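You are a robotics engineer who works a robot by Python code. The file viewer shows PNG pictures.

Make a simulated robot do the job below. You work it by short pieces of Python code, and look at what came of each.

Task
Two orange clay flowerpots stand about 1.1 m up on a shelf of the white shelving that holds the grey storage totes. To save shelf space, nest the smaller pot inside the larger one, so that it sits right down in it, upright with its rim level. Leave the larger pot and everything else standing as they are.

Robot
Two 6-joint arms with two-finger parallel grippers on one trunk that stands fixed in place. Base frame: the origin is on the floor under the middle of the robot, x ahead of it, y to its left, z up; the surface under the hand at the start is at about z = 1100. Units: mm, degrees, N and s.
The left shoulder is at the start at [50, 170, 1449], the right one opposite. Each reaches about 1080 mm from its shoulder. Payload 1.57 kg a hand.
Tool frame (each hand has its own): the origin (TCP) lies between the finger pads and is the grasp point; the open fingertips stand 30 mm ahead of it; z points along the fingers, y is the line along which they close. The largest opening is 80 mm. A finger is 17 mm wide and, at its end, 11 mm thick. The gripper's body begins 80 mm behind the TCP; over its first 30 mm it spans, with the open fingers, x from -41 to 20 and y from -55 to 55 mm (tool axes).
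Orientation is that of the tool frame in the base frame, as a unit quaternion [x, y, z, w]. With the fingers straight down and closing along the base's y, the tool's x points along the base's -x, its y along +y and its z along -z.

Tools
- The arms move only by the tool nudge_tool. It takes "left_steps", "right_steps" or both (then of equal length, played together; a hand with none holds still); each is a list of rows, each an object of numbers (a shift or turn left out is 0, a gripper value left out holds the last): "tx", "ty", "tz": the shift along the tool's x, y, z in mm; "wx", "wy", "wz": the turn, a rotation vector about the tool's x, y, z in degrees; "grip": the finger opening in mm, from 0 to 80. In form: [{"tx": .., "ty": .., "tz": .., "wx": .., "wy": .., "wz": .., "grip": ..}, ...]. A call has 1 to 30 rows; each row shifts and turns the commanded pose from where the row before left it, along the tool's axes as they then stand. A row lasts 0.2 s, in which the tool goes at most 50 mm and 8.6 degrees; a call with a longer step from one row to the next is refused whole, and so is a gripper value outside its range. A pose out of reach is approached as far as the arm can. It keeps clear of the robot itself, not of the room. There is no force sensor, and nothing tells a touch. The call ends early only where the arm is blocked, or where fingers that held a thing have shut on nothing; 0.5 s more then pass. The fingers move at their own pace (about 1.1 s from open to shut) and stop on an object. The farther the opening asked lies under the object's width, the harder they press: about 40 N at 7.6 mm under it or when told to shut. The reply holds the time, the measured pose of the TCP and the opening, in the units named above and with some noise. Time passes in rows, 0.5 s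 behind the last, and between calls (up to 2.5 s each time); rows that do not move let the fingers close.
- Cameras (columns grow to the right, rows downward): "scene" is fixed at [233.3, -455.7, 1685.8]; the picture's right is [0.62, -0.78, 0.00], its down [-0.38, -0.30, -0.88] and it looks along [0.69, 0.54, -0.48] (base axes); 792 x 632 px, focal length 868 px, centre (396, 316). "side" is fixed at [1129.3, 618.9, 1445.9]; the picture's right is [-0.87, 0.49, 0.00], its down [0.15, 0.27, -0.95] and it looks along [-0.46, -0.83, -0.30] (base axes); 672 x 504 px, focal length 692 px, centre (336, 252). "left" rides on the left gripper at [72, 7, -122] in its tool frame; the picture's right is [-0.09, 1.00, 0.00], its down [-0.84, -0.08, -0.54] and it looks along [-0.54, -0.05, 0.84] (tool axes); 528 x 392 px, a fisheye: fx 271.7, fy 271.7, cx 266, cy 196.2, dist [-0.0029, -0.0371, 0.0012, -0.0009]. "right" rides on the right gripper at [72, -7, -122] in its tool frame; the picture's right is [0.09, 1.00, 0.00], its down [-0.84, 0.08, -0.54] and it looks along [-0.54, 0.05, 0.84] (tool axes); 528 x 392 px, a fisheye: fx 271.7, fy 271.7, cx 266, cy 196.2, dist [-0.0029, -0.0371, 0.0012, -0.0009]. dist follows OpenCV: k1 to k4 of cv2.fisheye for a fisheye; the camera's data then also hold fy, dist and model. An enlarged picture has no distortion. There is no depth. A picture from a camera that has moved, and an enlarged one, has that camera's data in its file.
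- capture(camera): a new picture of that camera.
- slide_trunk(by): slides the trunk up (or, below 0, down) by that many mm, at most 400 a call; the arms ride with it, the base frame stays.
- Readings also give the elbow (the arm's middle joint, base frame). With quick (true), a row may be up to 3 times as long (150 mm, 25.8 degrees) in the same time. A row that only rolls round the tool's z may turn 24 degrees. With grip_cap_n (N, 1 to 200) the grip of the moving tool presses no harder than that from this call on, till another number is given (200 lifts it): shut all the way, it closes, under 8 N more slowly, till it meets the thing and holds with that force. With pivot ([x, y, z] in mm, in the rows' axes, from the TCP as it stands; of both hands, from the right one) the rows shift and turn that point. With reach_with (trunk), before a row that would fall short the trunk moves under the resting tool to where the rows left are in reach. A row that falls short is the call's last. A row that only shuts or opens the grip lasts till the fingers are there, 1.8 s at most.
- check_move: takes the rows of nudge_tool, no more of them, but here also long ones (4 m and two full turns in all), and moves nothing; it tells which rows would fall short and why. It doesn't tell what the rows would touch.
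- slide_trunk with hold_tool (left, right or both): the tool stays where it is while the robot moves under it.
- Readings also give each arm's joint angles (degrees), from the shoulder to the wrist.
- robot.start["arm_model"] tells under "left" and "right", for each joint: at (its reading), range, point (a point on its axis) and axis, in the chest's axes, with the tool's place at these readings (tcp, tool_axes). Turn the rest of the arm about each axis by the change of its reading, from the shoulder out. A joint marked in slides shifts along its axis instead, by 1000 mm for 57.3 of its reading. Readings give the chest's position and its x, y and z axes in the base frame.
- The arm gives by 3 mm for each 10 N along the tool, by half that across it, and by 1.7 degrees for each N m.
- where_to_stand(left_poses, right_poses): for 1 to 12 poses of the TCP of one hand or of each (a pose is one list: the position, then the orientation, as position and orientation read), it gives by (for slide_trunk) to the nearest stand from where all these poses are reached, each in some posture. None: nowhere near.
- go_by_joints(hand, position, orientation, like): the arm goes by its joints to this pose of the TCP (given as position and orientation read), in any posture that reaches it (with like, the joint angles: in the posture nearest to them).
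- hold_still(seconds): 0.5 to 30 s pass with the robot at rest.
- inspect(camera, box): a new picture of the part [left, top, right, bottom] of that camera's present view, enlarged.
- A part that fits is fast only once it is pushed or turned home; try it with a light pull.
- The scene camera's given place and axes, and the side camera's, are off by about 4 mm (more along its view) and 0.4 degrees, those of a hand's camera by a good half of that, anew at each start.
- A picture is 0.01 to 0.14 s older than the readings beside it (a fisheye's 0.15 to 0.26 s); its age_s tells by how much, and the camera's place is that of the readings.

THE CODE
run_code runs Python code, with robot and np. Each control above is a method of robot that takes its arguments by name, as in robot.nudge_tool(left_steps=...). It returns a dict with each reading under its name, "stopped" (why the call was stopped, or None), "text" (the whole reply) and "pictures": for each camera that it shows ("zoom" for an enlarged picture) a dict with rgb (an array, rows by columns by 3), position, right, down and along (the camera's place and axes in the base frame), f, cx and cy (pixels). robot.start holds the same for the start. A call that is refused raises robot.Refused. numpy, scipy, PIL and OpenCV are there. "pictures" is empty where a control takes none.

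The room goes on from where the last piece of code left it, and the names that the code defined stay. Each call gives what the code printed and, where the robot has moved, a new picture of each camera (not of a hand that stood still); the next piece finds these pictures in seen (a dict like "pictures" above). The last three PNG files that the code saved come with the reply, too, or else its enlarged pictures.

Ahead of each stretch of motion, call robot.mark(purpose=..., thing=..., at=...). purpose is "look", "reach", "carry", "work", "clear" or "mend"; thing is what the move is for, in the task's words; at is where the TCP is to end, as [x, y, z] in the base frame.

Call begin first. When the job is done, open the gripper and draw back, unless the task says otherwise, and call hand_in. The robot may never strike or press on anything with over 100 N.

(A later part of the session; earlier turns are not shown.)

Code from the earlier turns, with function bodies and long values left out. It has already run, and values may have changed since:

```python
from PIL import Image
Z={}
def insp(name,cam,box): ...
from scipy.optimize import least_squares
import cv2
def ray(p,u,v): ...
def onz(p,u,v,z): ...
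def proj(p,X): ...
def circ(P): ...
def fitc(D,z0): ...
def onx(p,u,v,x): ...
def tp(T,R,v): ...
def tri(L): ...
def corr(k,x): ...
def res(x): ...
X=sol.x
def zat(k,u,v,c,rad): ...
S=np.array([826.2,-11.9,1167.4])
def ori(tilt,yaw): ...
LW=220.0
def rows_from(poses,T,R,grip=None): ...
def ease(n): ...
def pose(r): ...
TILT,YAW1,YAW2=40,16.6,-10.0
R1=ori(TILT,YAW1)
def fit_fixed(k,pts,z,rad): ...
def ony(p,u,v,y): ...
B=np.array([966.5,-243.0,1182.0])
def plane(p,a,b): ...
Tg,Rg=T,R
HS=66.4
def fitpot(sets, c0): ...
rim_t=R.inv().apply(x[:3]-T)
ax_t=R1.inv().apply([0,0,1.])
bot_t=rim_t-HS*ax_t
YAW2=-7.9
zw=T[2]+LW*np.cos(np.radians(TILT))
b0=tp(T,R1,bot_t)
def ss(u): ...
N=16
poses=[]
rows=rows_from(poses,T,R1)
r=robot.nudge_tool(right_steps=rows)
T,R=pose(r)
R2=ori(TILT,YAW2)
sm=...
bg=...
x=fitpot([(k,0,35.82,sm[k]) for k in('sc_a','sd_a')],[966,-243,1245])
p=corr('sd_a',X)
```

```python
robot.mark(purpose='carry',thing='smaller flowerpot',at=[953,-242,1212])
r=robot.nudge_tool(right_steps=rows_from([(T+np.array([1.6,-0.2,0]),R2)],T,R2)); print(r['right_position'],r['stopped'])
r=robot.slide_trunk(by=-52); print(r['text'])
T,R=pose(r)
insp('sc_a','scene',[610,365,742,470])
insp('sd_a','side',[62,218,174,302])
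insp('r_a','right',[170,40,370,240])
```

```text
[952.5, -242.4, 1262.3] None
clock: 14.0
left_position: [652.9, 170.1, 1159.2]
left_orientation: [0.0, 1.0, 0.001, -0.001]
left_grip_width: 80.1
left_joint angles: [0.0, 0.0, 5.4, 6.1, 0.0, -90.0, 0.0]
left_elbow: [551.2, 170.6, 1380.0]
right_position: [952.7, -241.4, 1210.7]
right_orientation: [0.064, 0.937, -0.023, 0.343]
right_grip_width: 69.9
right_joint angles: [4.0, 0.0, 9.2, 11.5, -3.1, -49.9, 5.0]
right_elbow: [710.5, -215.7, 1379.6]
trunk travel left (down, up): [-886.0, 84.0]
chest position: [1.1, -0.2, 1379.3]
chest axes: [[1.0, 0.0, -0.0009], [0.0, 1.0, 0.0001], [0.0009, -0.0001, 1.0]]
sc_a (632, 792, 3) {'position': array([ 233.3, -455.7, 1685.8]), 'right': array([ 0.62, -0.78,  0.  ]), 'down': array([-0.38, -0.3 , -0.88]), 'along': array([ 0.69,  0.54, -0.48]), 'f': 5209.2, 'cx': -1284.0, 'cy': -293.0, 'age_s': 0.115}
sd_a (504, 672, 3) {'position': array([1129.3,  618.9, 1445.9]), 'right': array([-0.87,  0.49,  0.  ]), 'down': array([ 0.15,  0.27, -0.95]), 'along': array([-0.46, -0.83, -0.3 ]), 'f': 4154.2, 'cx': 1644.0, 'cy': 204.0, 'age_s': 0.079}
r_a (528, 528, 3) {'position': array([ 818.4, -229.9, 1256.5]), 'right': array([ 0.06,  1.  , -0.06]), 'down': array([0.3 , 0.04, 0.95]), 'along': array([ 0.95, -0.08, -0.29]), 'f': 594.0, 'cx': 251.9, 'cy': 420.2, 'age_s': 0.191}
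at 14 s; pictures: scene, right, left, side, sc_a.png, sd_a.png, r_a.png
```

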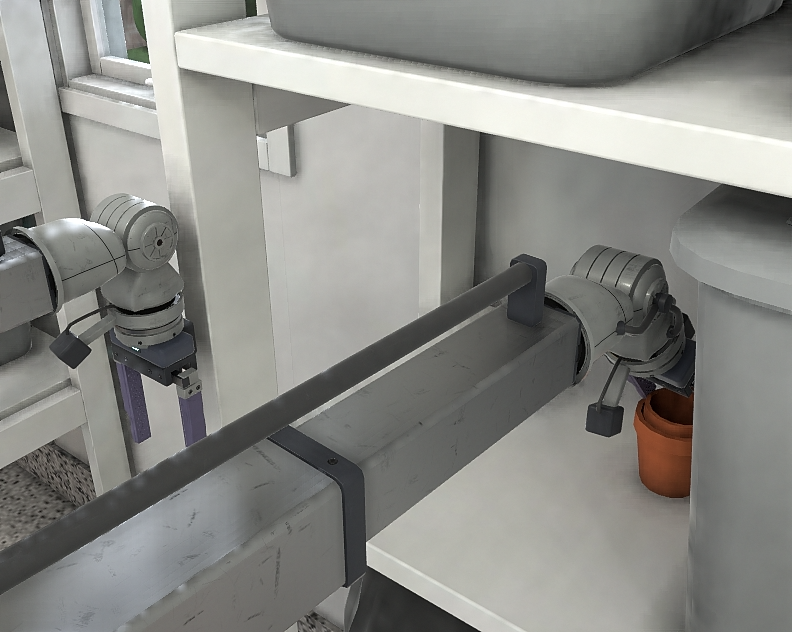

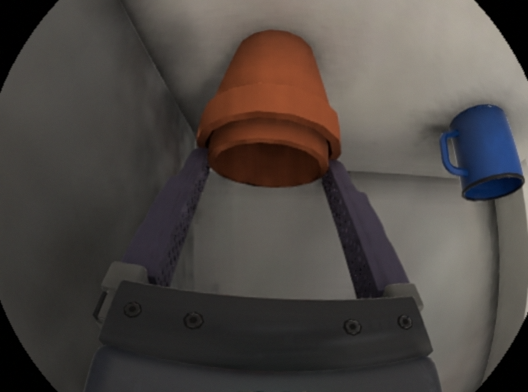

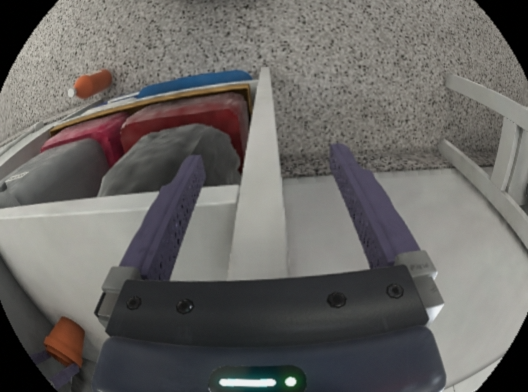

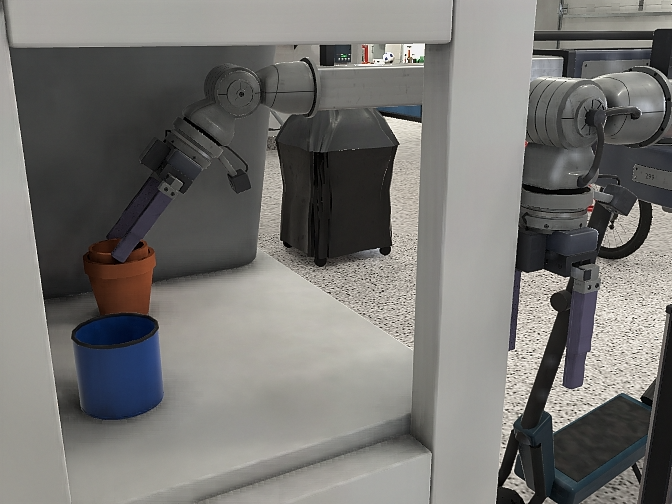

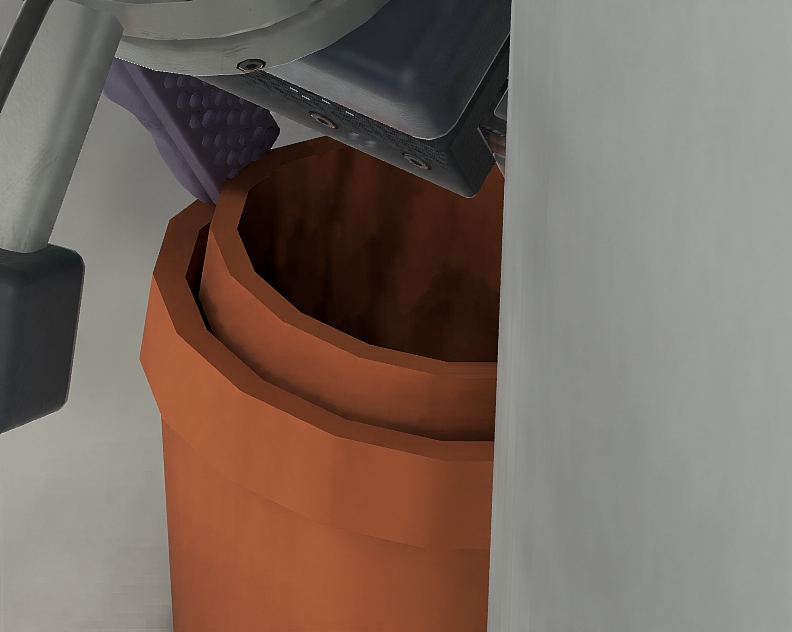

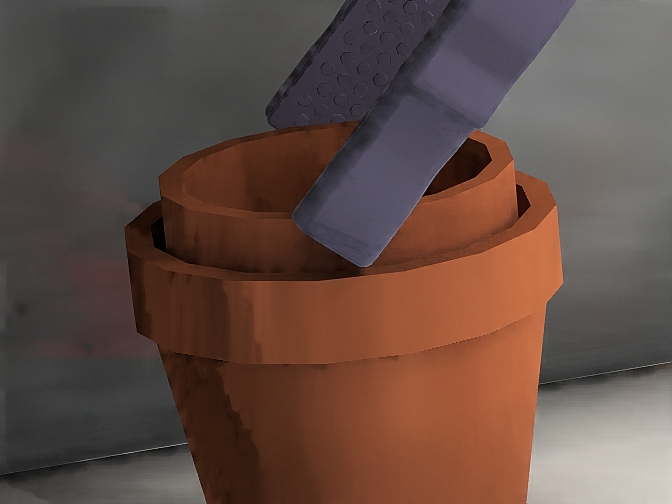

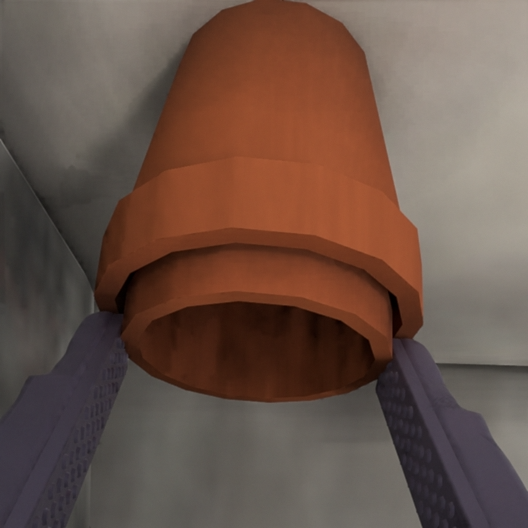

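```python
robot.mark(purpose='clear',thing='smaller flowerpot',at=T.round(0).tolist())
r=robot.nudge_tool(right_steps=[{'grip':80}]); print(r['text'])
T,R=pose(r)
insp('sc_a','scene',[610,365,742,470])
insp('sd_a','side',[62,218,174,302])
insp('r_a','right',[170,40,370,240])
```

```text
clock: 14.7
left_position: [652.8, 170.2, 1159.3]
left_orientation: [0.0, 1.0, 0.001, -0.001]
left_grip_width: 80.1
left_joint angles: [0.0, 0.0, 5.4, 6.1, 0.0, -90.0, 0.0]
left_elbow: [551.2, 170.6, 1380.0]
right_position: [952.2, -241.4, 1210.5]
right_orientation: [0.064, 0.937, -0.022, 0.342]
right_grip_width: 80.1
right_joint angles: [4.0, 0.0, 9.2, 11.5, -3.1, -50.0, 5.0]
right_elbow: [710.5, -215.7, 1379.6]
right joints allow a turn about the tool's z of: [160.0, -170.0]
trunk travel left (down, up): [-886.0, 84.0]
chest position: [0.9, -0.2, 1379.4]
chest axes: [[1.0, 0.0, -0.0008], [0.0, 1.0, 0.0001], [0.0008, -0.0001, 1.0]]
sc_a (632, 792, 3) {'position': array([ 233.3, -455.7, 1685.8]), 'right': array([ 0.62, -0.78,  0.  ]), 'down': array([-0.38, -0.3 , -0.88]), 'along': array([ 0.69,  0.54, -0.48]), 'f': 5209.2, 'cx': -1284.0, 'cy': -293.0, 'age_s': 0.066}
sd_a (504, 672, 3) {'position': array([1129.3,  618.9, 1445.9]), 'right': array([-0.87,  0.49,  0.  ]), 'down': array([ 0.15,  0.27, -0.95]), 'along': array([-0.46, -0.83, -0.3 ]), 'f': 4154.2, 'cx': 1644.0, 'cy': 204.0, 'age_s': 0.097}
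r_a (528, 528, 3) {'position': array([ 815.9, -229.5, 1258.2]), 'right': array([ 0.07,  1.  , -0.06]), 'down': array([0.3 , 0.04, 0.95]), 'along': array([ 0.95, -0.08, -0.29]), 'f': 594.0, 'cx': 251.9, 'cy': 420.2, 'age_s': 0.175}
at 15 s; pictures: scene, right, side, sc_a.png, sd_a.png, r_a.png
```

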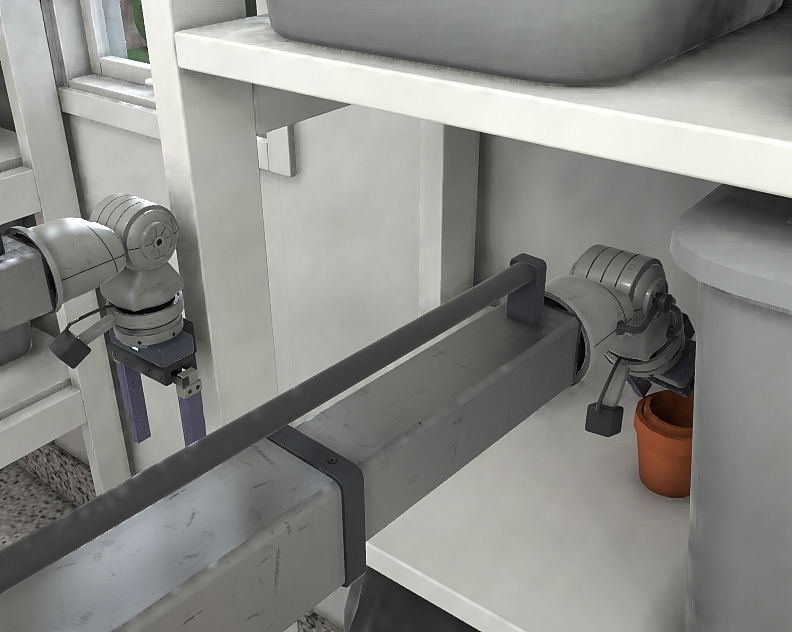

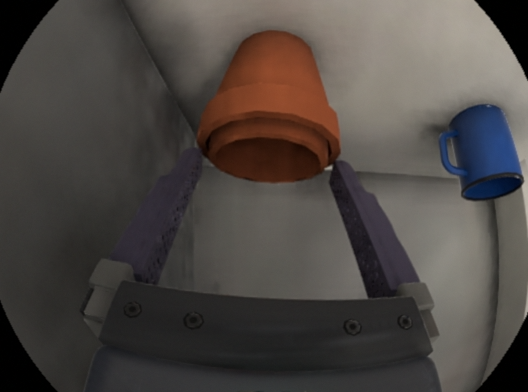

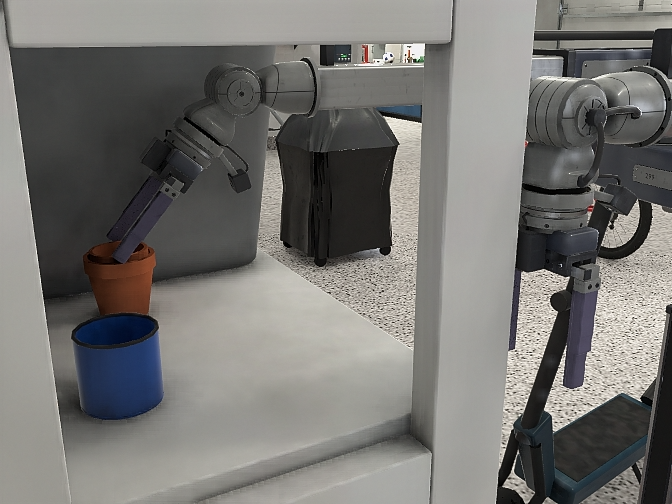

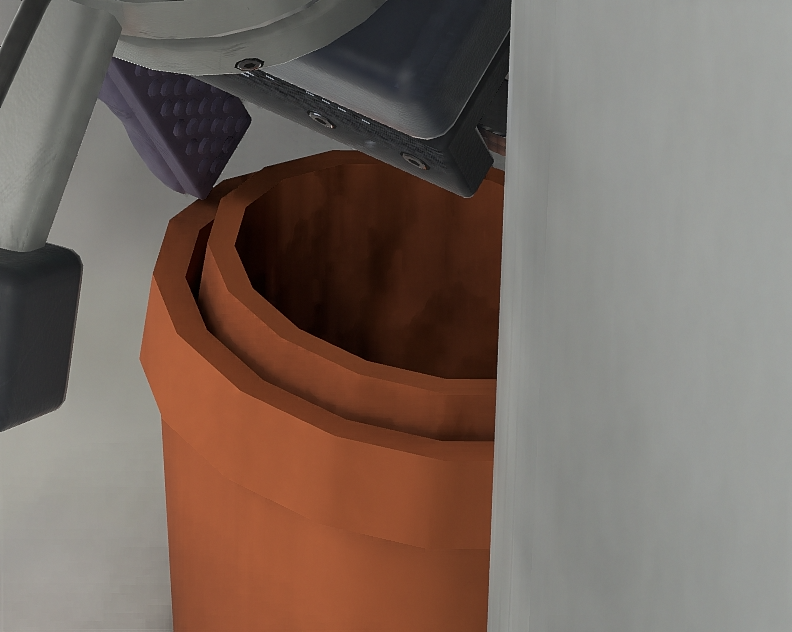

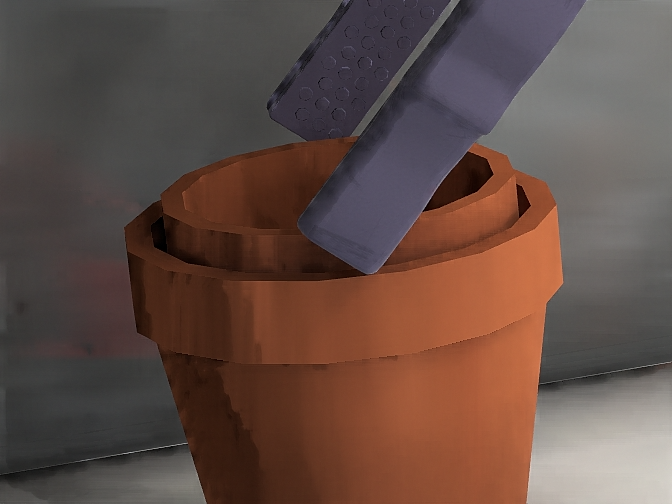

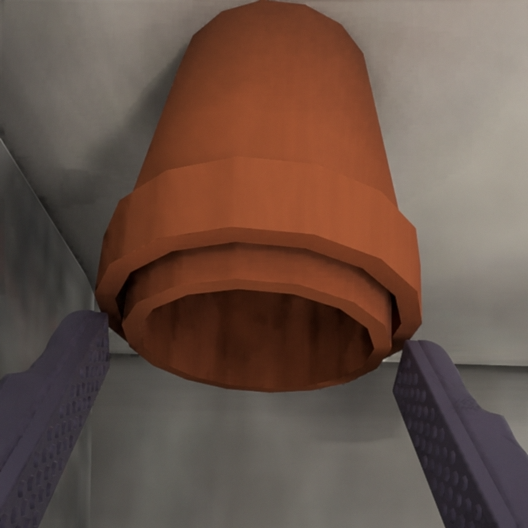

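```python
sm={'sc_a':[(208,244),(220,202),(262,169),(327,151),(226,290),(274,334),(342,370),(424,392)],
'sd_a':[(161,195),(165,214),(196,228),(251,235),(184,176),(230,157),(292,143),(504,155),(514,173),(494,193),(449,212)],
'r_a':[(122,325),(136,300),(176,284),(235,278),(296,282),(349,297),(382,320),(391,346),(379,368),(350,382),(312,390),(271,392),(227,389),(185,381),(150,367),(127,348)]}
x=fitpot([(k,0,35.82,sm[k]) for k in('sc_a','sd_a')],[966,-243,1188])
bg={'sc_a':[(153,273),(169,219),(178,332),(241,391),(329,435),(436,459)],
'sd_a':[(125,228),(127,252),(164,271),(231,281),(316,281),(403,272),(478,254),(533,230),(557,205),(546,183)]}
xb=fitpot([(k,0,43.86,bg[k]) for k in('sc_a','sd_a')],[966,-243,1182])
# body radius from silhouettes
def sil(k,u,v,c):
    o,d=ray(corr(k,X),u,v); t=((c[:2]-o[:2])@d[:2])/(d[:2]@d[:2]); Q=o+t*d; return round(Q[2]-1101,1),round(np.linalg.norm(Q[:2]-c[:2]),1)
print('small',[sil('sd_small',u,v,S) for u,v in((168,226),(487,216),(213,428),(449,426))])
B0=np.array([889.6,-190.4,1182])
print('big',[sil('sd_big',u,v,B0) for u,v in((167,213),(510,188),(228,443),(481,413))])
def boost(a,box,sc,name):
    a=a[box[1]:box[3],box[0]:box[2]].astype(float)/255
    Image.fromarray(cv2.resize((np.clip(a*1.6,0,1)**0.5*255).astype('uint8'),None,fx=sc,fy=sc,interpolation=cv2.INTER_CUBIC)).save(name)
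boost(Z['r_big']['rgb'],(120,190,420,425),3,'in_big.png')
boost(Z['r_small']['rgb'],(100,190,360,400),3,'in_small.png')
p=corr('r_big',X)
for z in(1106,1110,1115,1122): print(z,(proj(p,[889.6+38.4-(1182-z)*0.165,-192,z])[0]-[120,190])*3)
```

```text
pot [ 966.42 -243.05 1189.13    0.28   -0.39] 0.3174167384157941
pot [ 966.61 -242.71 1181.91   -0.01   -0.39] 0.17376585252817994
small [(np.float64(44.9), np.float64(32.1)), (np.float64(45.5), np.float64(32.1)), (np.float64(-0.4), np.float64(24.3)), (np.float64(-1.4), np.float64(24.1))]
big [(np.float64(56.4), np.float64(38.8)), (np.float64(56.5), np.float64(39.4)), (np.float64(-2.1), np.float64(29.3)), (np.float64(0.1), np.float64(29.8))]
1106 [498.83 121.12]
1110 [495.94 143.76]
1115 [492.24 172.7 ]
1122 [486.9  214.44]
at 15 s; pictures: in_big.png, in_small.png
```

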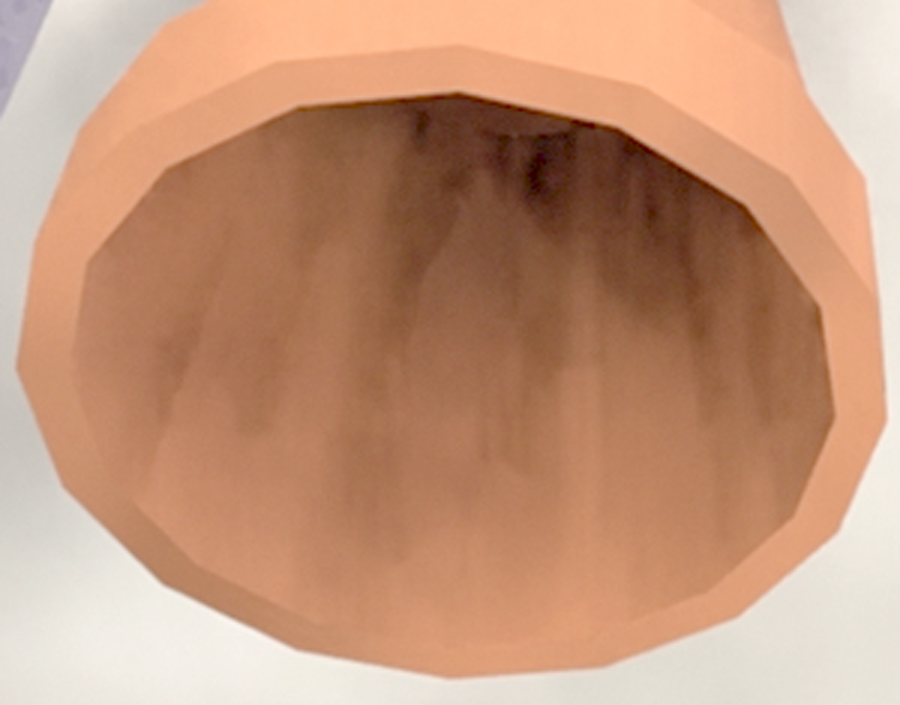

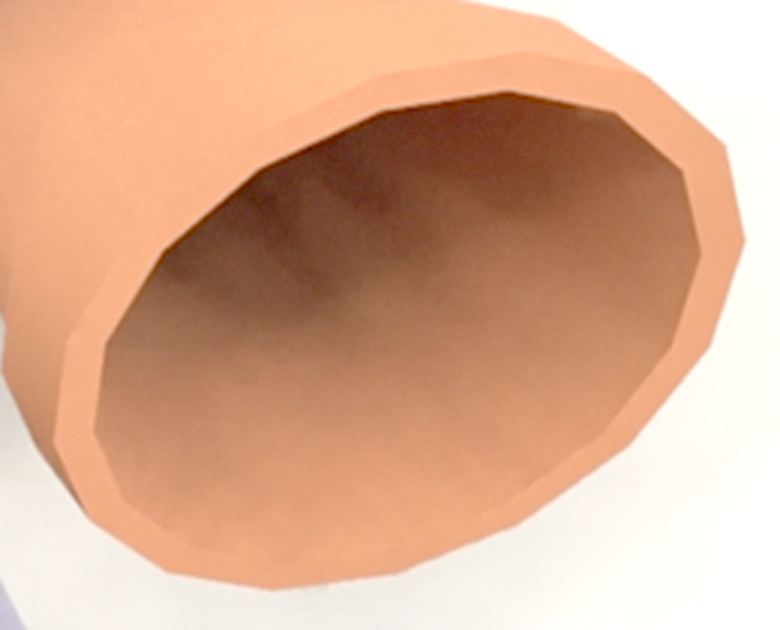

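```python
zw=T[2]+LW*np.cos(np.radians(TILT))
back=-np.array([np.cos(np.radians(YAW2)),np.sin(np.radians(YAW2))])
poses=[]
for i in range(1,10):
    tl=TILT+15*ss(i/6)
    poses.append((np.r_[T[:2]+back*190*ss((i-1)/8),zw-LW*np.cos(np.radians(tl))],ori(tl,YAW2)))
rows=rows_from(poses,T,R2)
c=robot.check_move(right_steps=rows)['text']; print(c)
if c.startswith('every'):
    robot.mark(purpose='clear',thing='smaller flowerpot',at=poses[-1][0].round(0).tolist())
    r=robot.nudge_tool(right_steps=rows); print(r['text'])
insp('sc_a','scene',[590,382,750,510])
insp('sd_a','side',[58,232,182,325])
insp('r_a','right',[220,20,330,130])
```

```text
every row is in reach
clock: 17.5
left_position: [652.5, 170.2, 1159.4]
left_orientation: [0.0, 1.0, 0.001, -0.001]
left_grip_width: 80.1
left_joint angles: [0.0, 0.0, 5.4, 6.1, 0.0, -90.0, 0.0]
left_elbow: [551.2, 170.6, 1380.0]
right_position: [763.0, -215.3, 1253.5]
right_orientation: [0.06, 0.884, -0.03, 0.462]
right_grip_width: 80.1
right_joint angles: [2.2, 0.0, 2.8, 4.9, -7.8, -35.2, 9.7]
right_elbow: [481.8, -189.5, 1382.4]
right joints allow a turn about the tool's z of: [160.0, -180.0]
trunk travel left (down, up): [-886.0, 84.0]
chest position: [0.6, -0.1, 1379.3]
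chest axes: [[1.0, 0.0, -0.0005], [0.0, 1.0, 0.0], [0.0005, 0.0, 1.0]]
sc_a (632, 792, 3) {'position': array([ 233.3, -455.7, 1685.8]), 'right': array([ 0.62, -0.78,  0.  ]), 'down': array([-0.38, -0.3 , -0.88]), 'along': array([ 0.69,  0.54, -0.48]), 'f': 4286.8, 'cx': -956.9, 'cy': -325.9, 'age_s': 0.105}
sd_a (504, 672, 3) {'position': array([1129.3,  618.9, 1445.9]), 'right': array([-0.87,  0.49,  0.  ]), 'down': array([ 0.15,  0.27, -0.95]), 'along': array([-0.46, -0.83, -0.3 ]), 'f': 3752.2, 'cx': 1506.6, 'cy': 108.4, 'age_s': 0.069}
r_a (528, 528, 3) {'position': array([ 623.4, -202.7, 1263.5]), 'right': array([ 0.08,  0.99, -0.07]), 'down': array([0.04, 0.07, 1.  ]), 'along': array([ 1.  , -0.09, -0.04]), 'f': 981.2, 'cx': 223.2, 'cy': 772.1, 'age_s': 0.181}
at 18 s; pictures: scene, right, side, sc_a.png, sd_a.png, r_a.png
```

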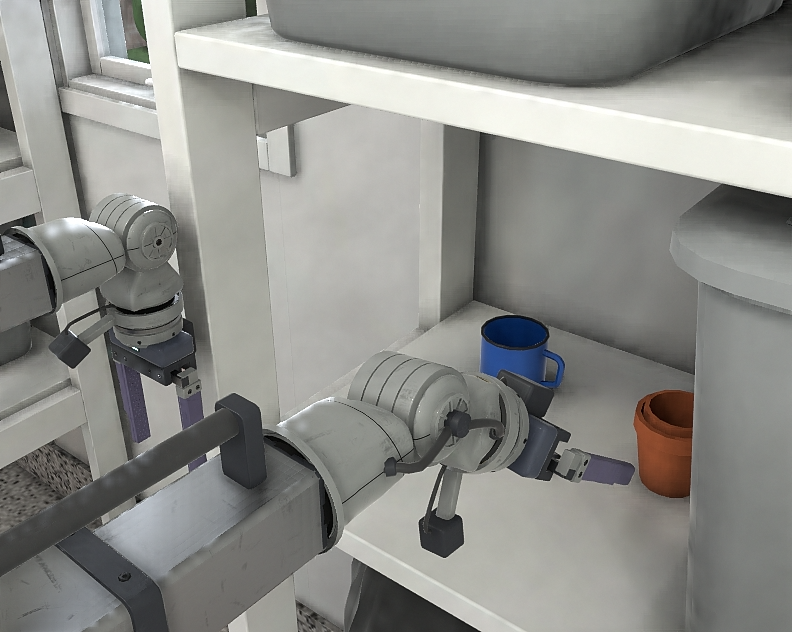

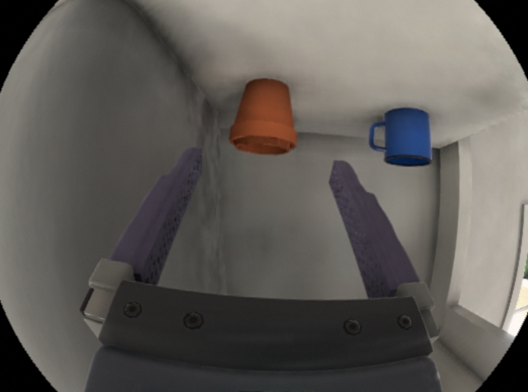

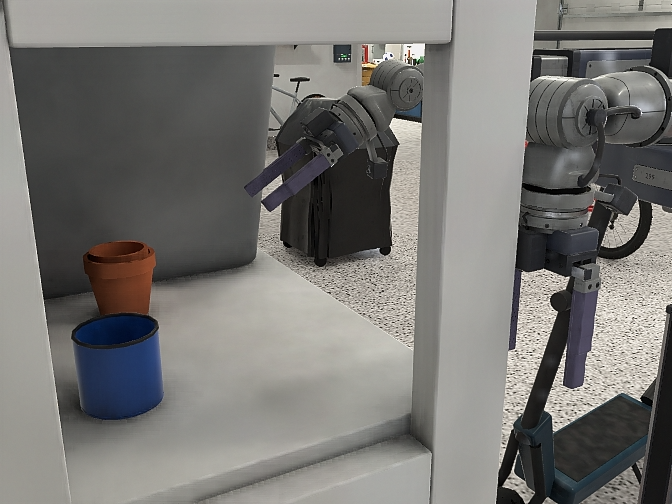

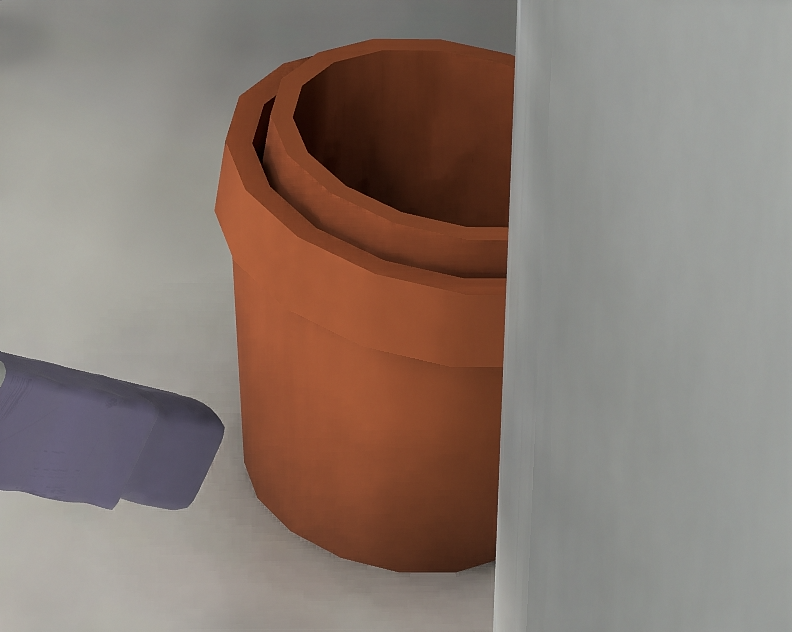

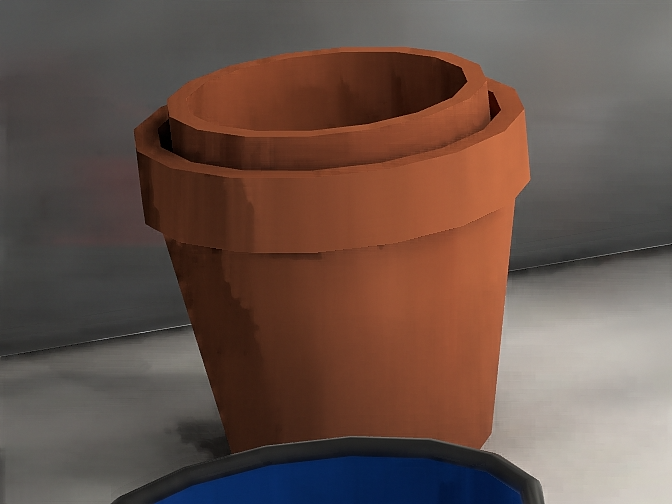

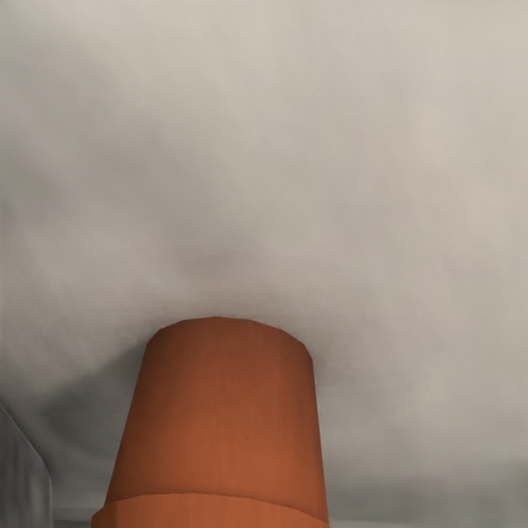

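```python
x=fitpot([('sc_a',0,35.82,[(271,117),(281,82),(316,55),(371,39),(440,40),(286,156),(326,192),(381,222),(450,239)]),
('sd_a',0,35.82,[(167,100),(170,117),(199,130),(249,137),(311,136),(374,128),(428,115),(468,98),(486,80),(478,64),(448,53),(400,47),(342,48),(284,54),(229,66),(188,82)])],[966,-243,1188])
print('inside by',1182-(x[2]-HS),'tilt',np.hypot(x[3],x[4]),'off centre',x[:2]-B[:2])
```

```text
pot [ 966.45 -243.23 1189.07    0.26   -0.47] 0.41152849114702017
inside by 59.33012661458838 tilt 0.5408442076495623 off centre [-0.05 -0.23]
at 18 s; pictures: none, as the robot has not moved
```

Request:
hand_in()

```text
Handed in.
```

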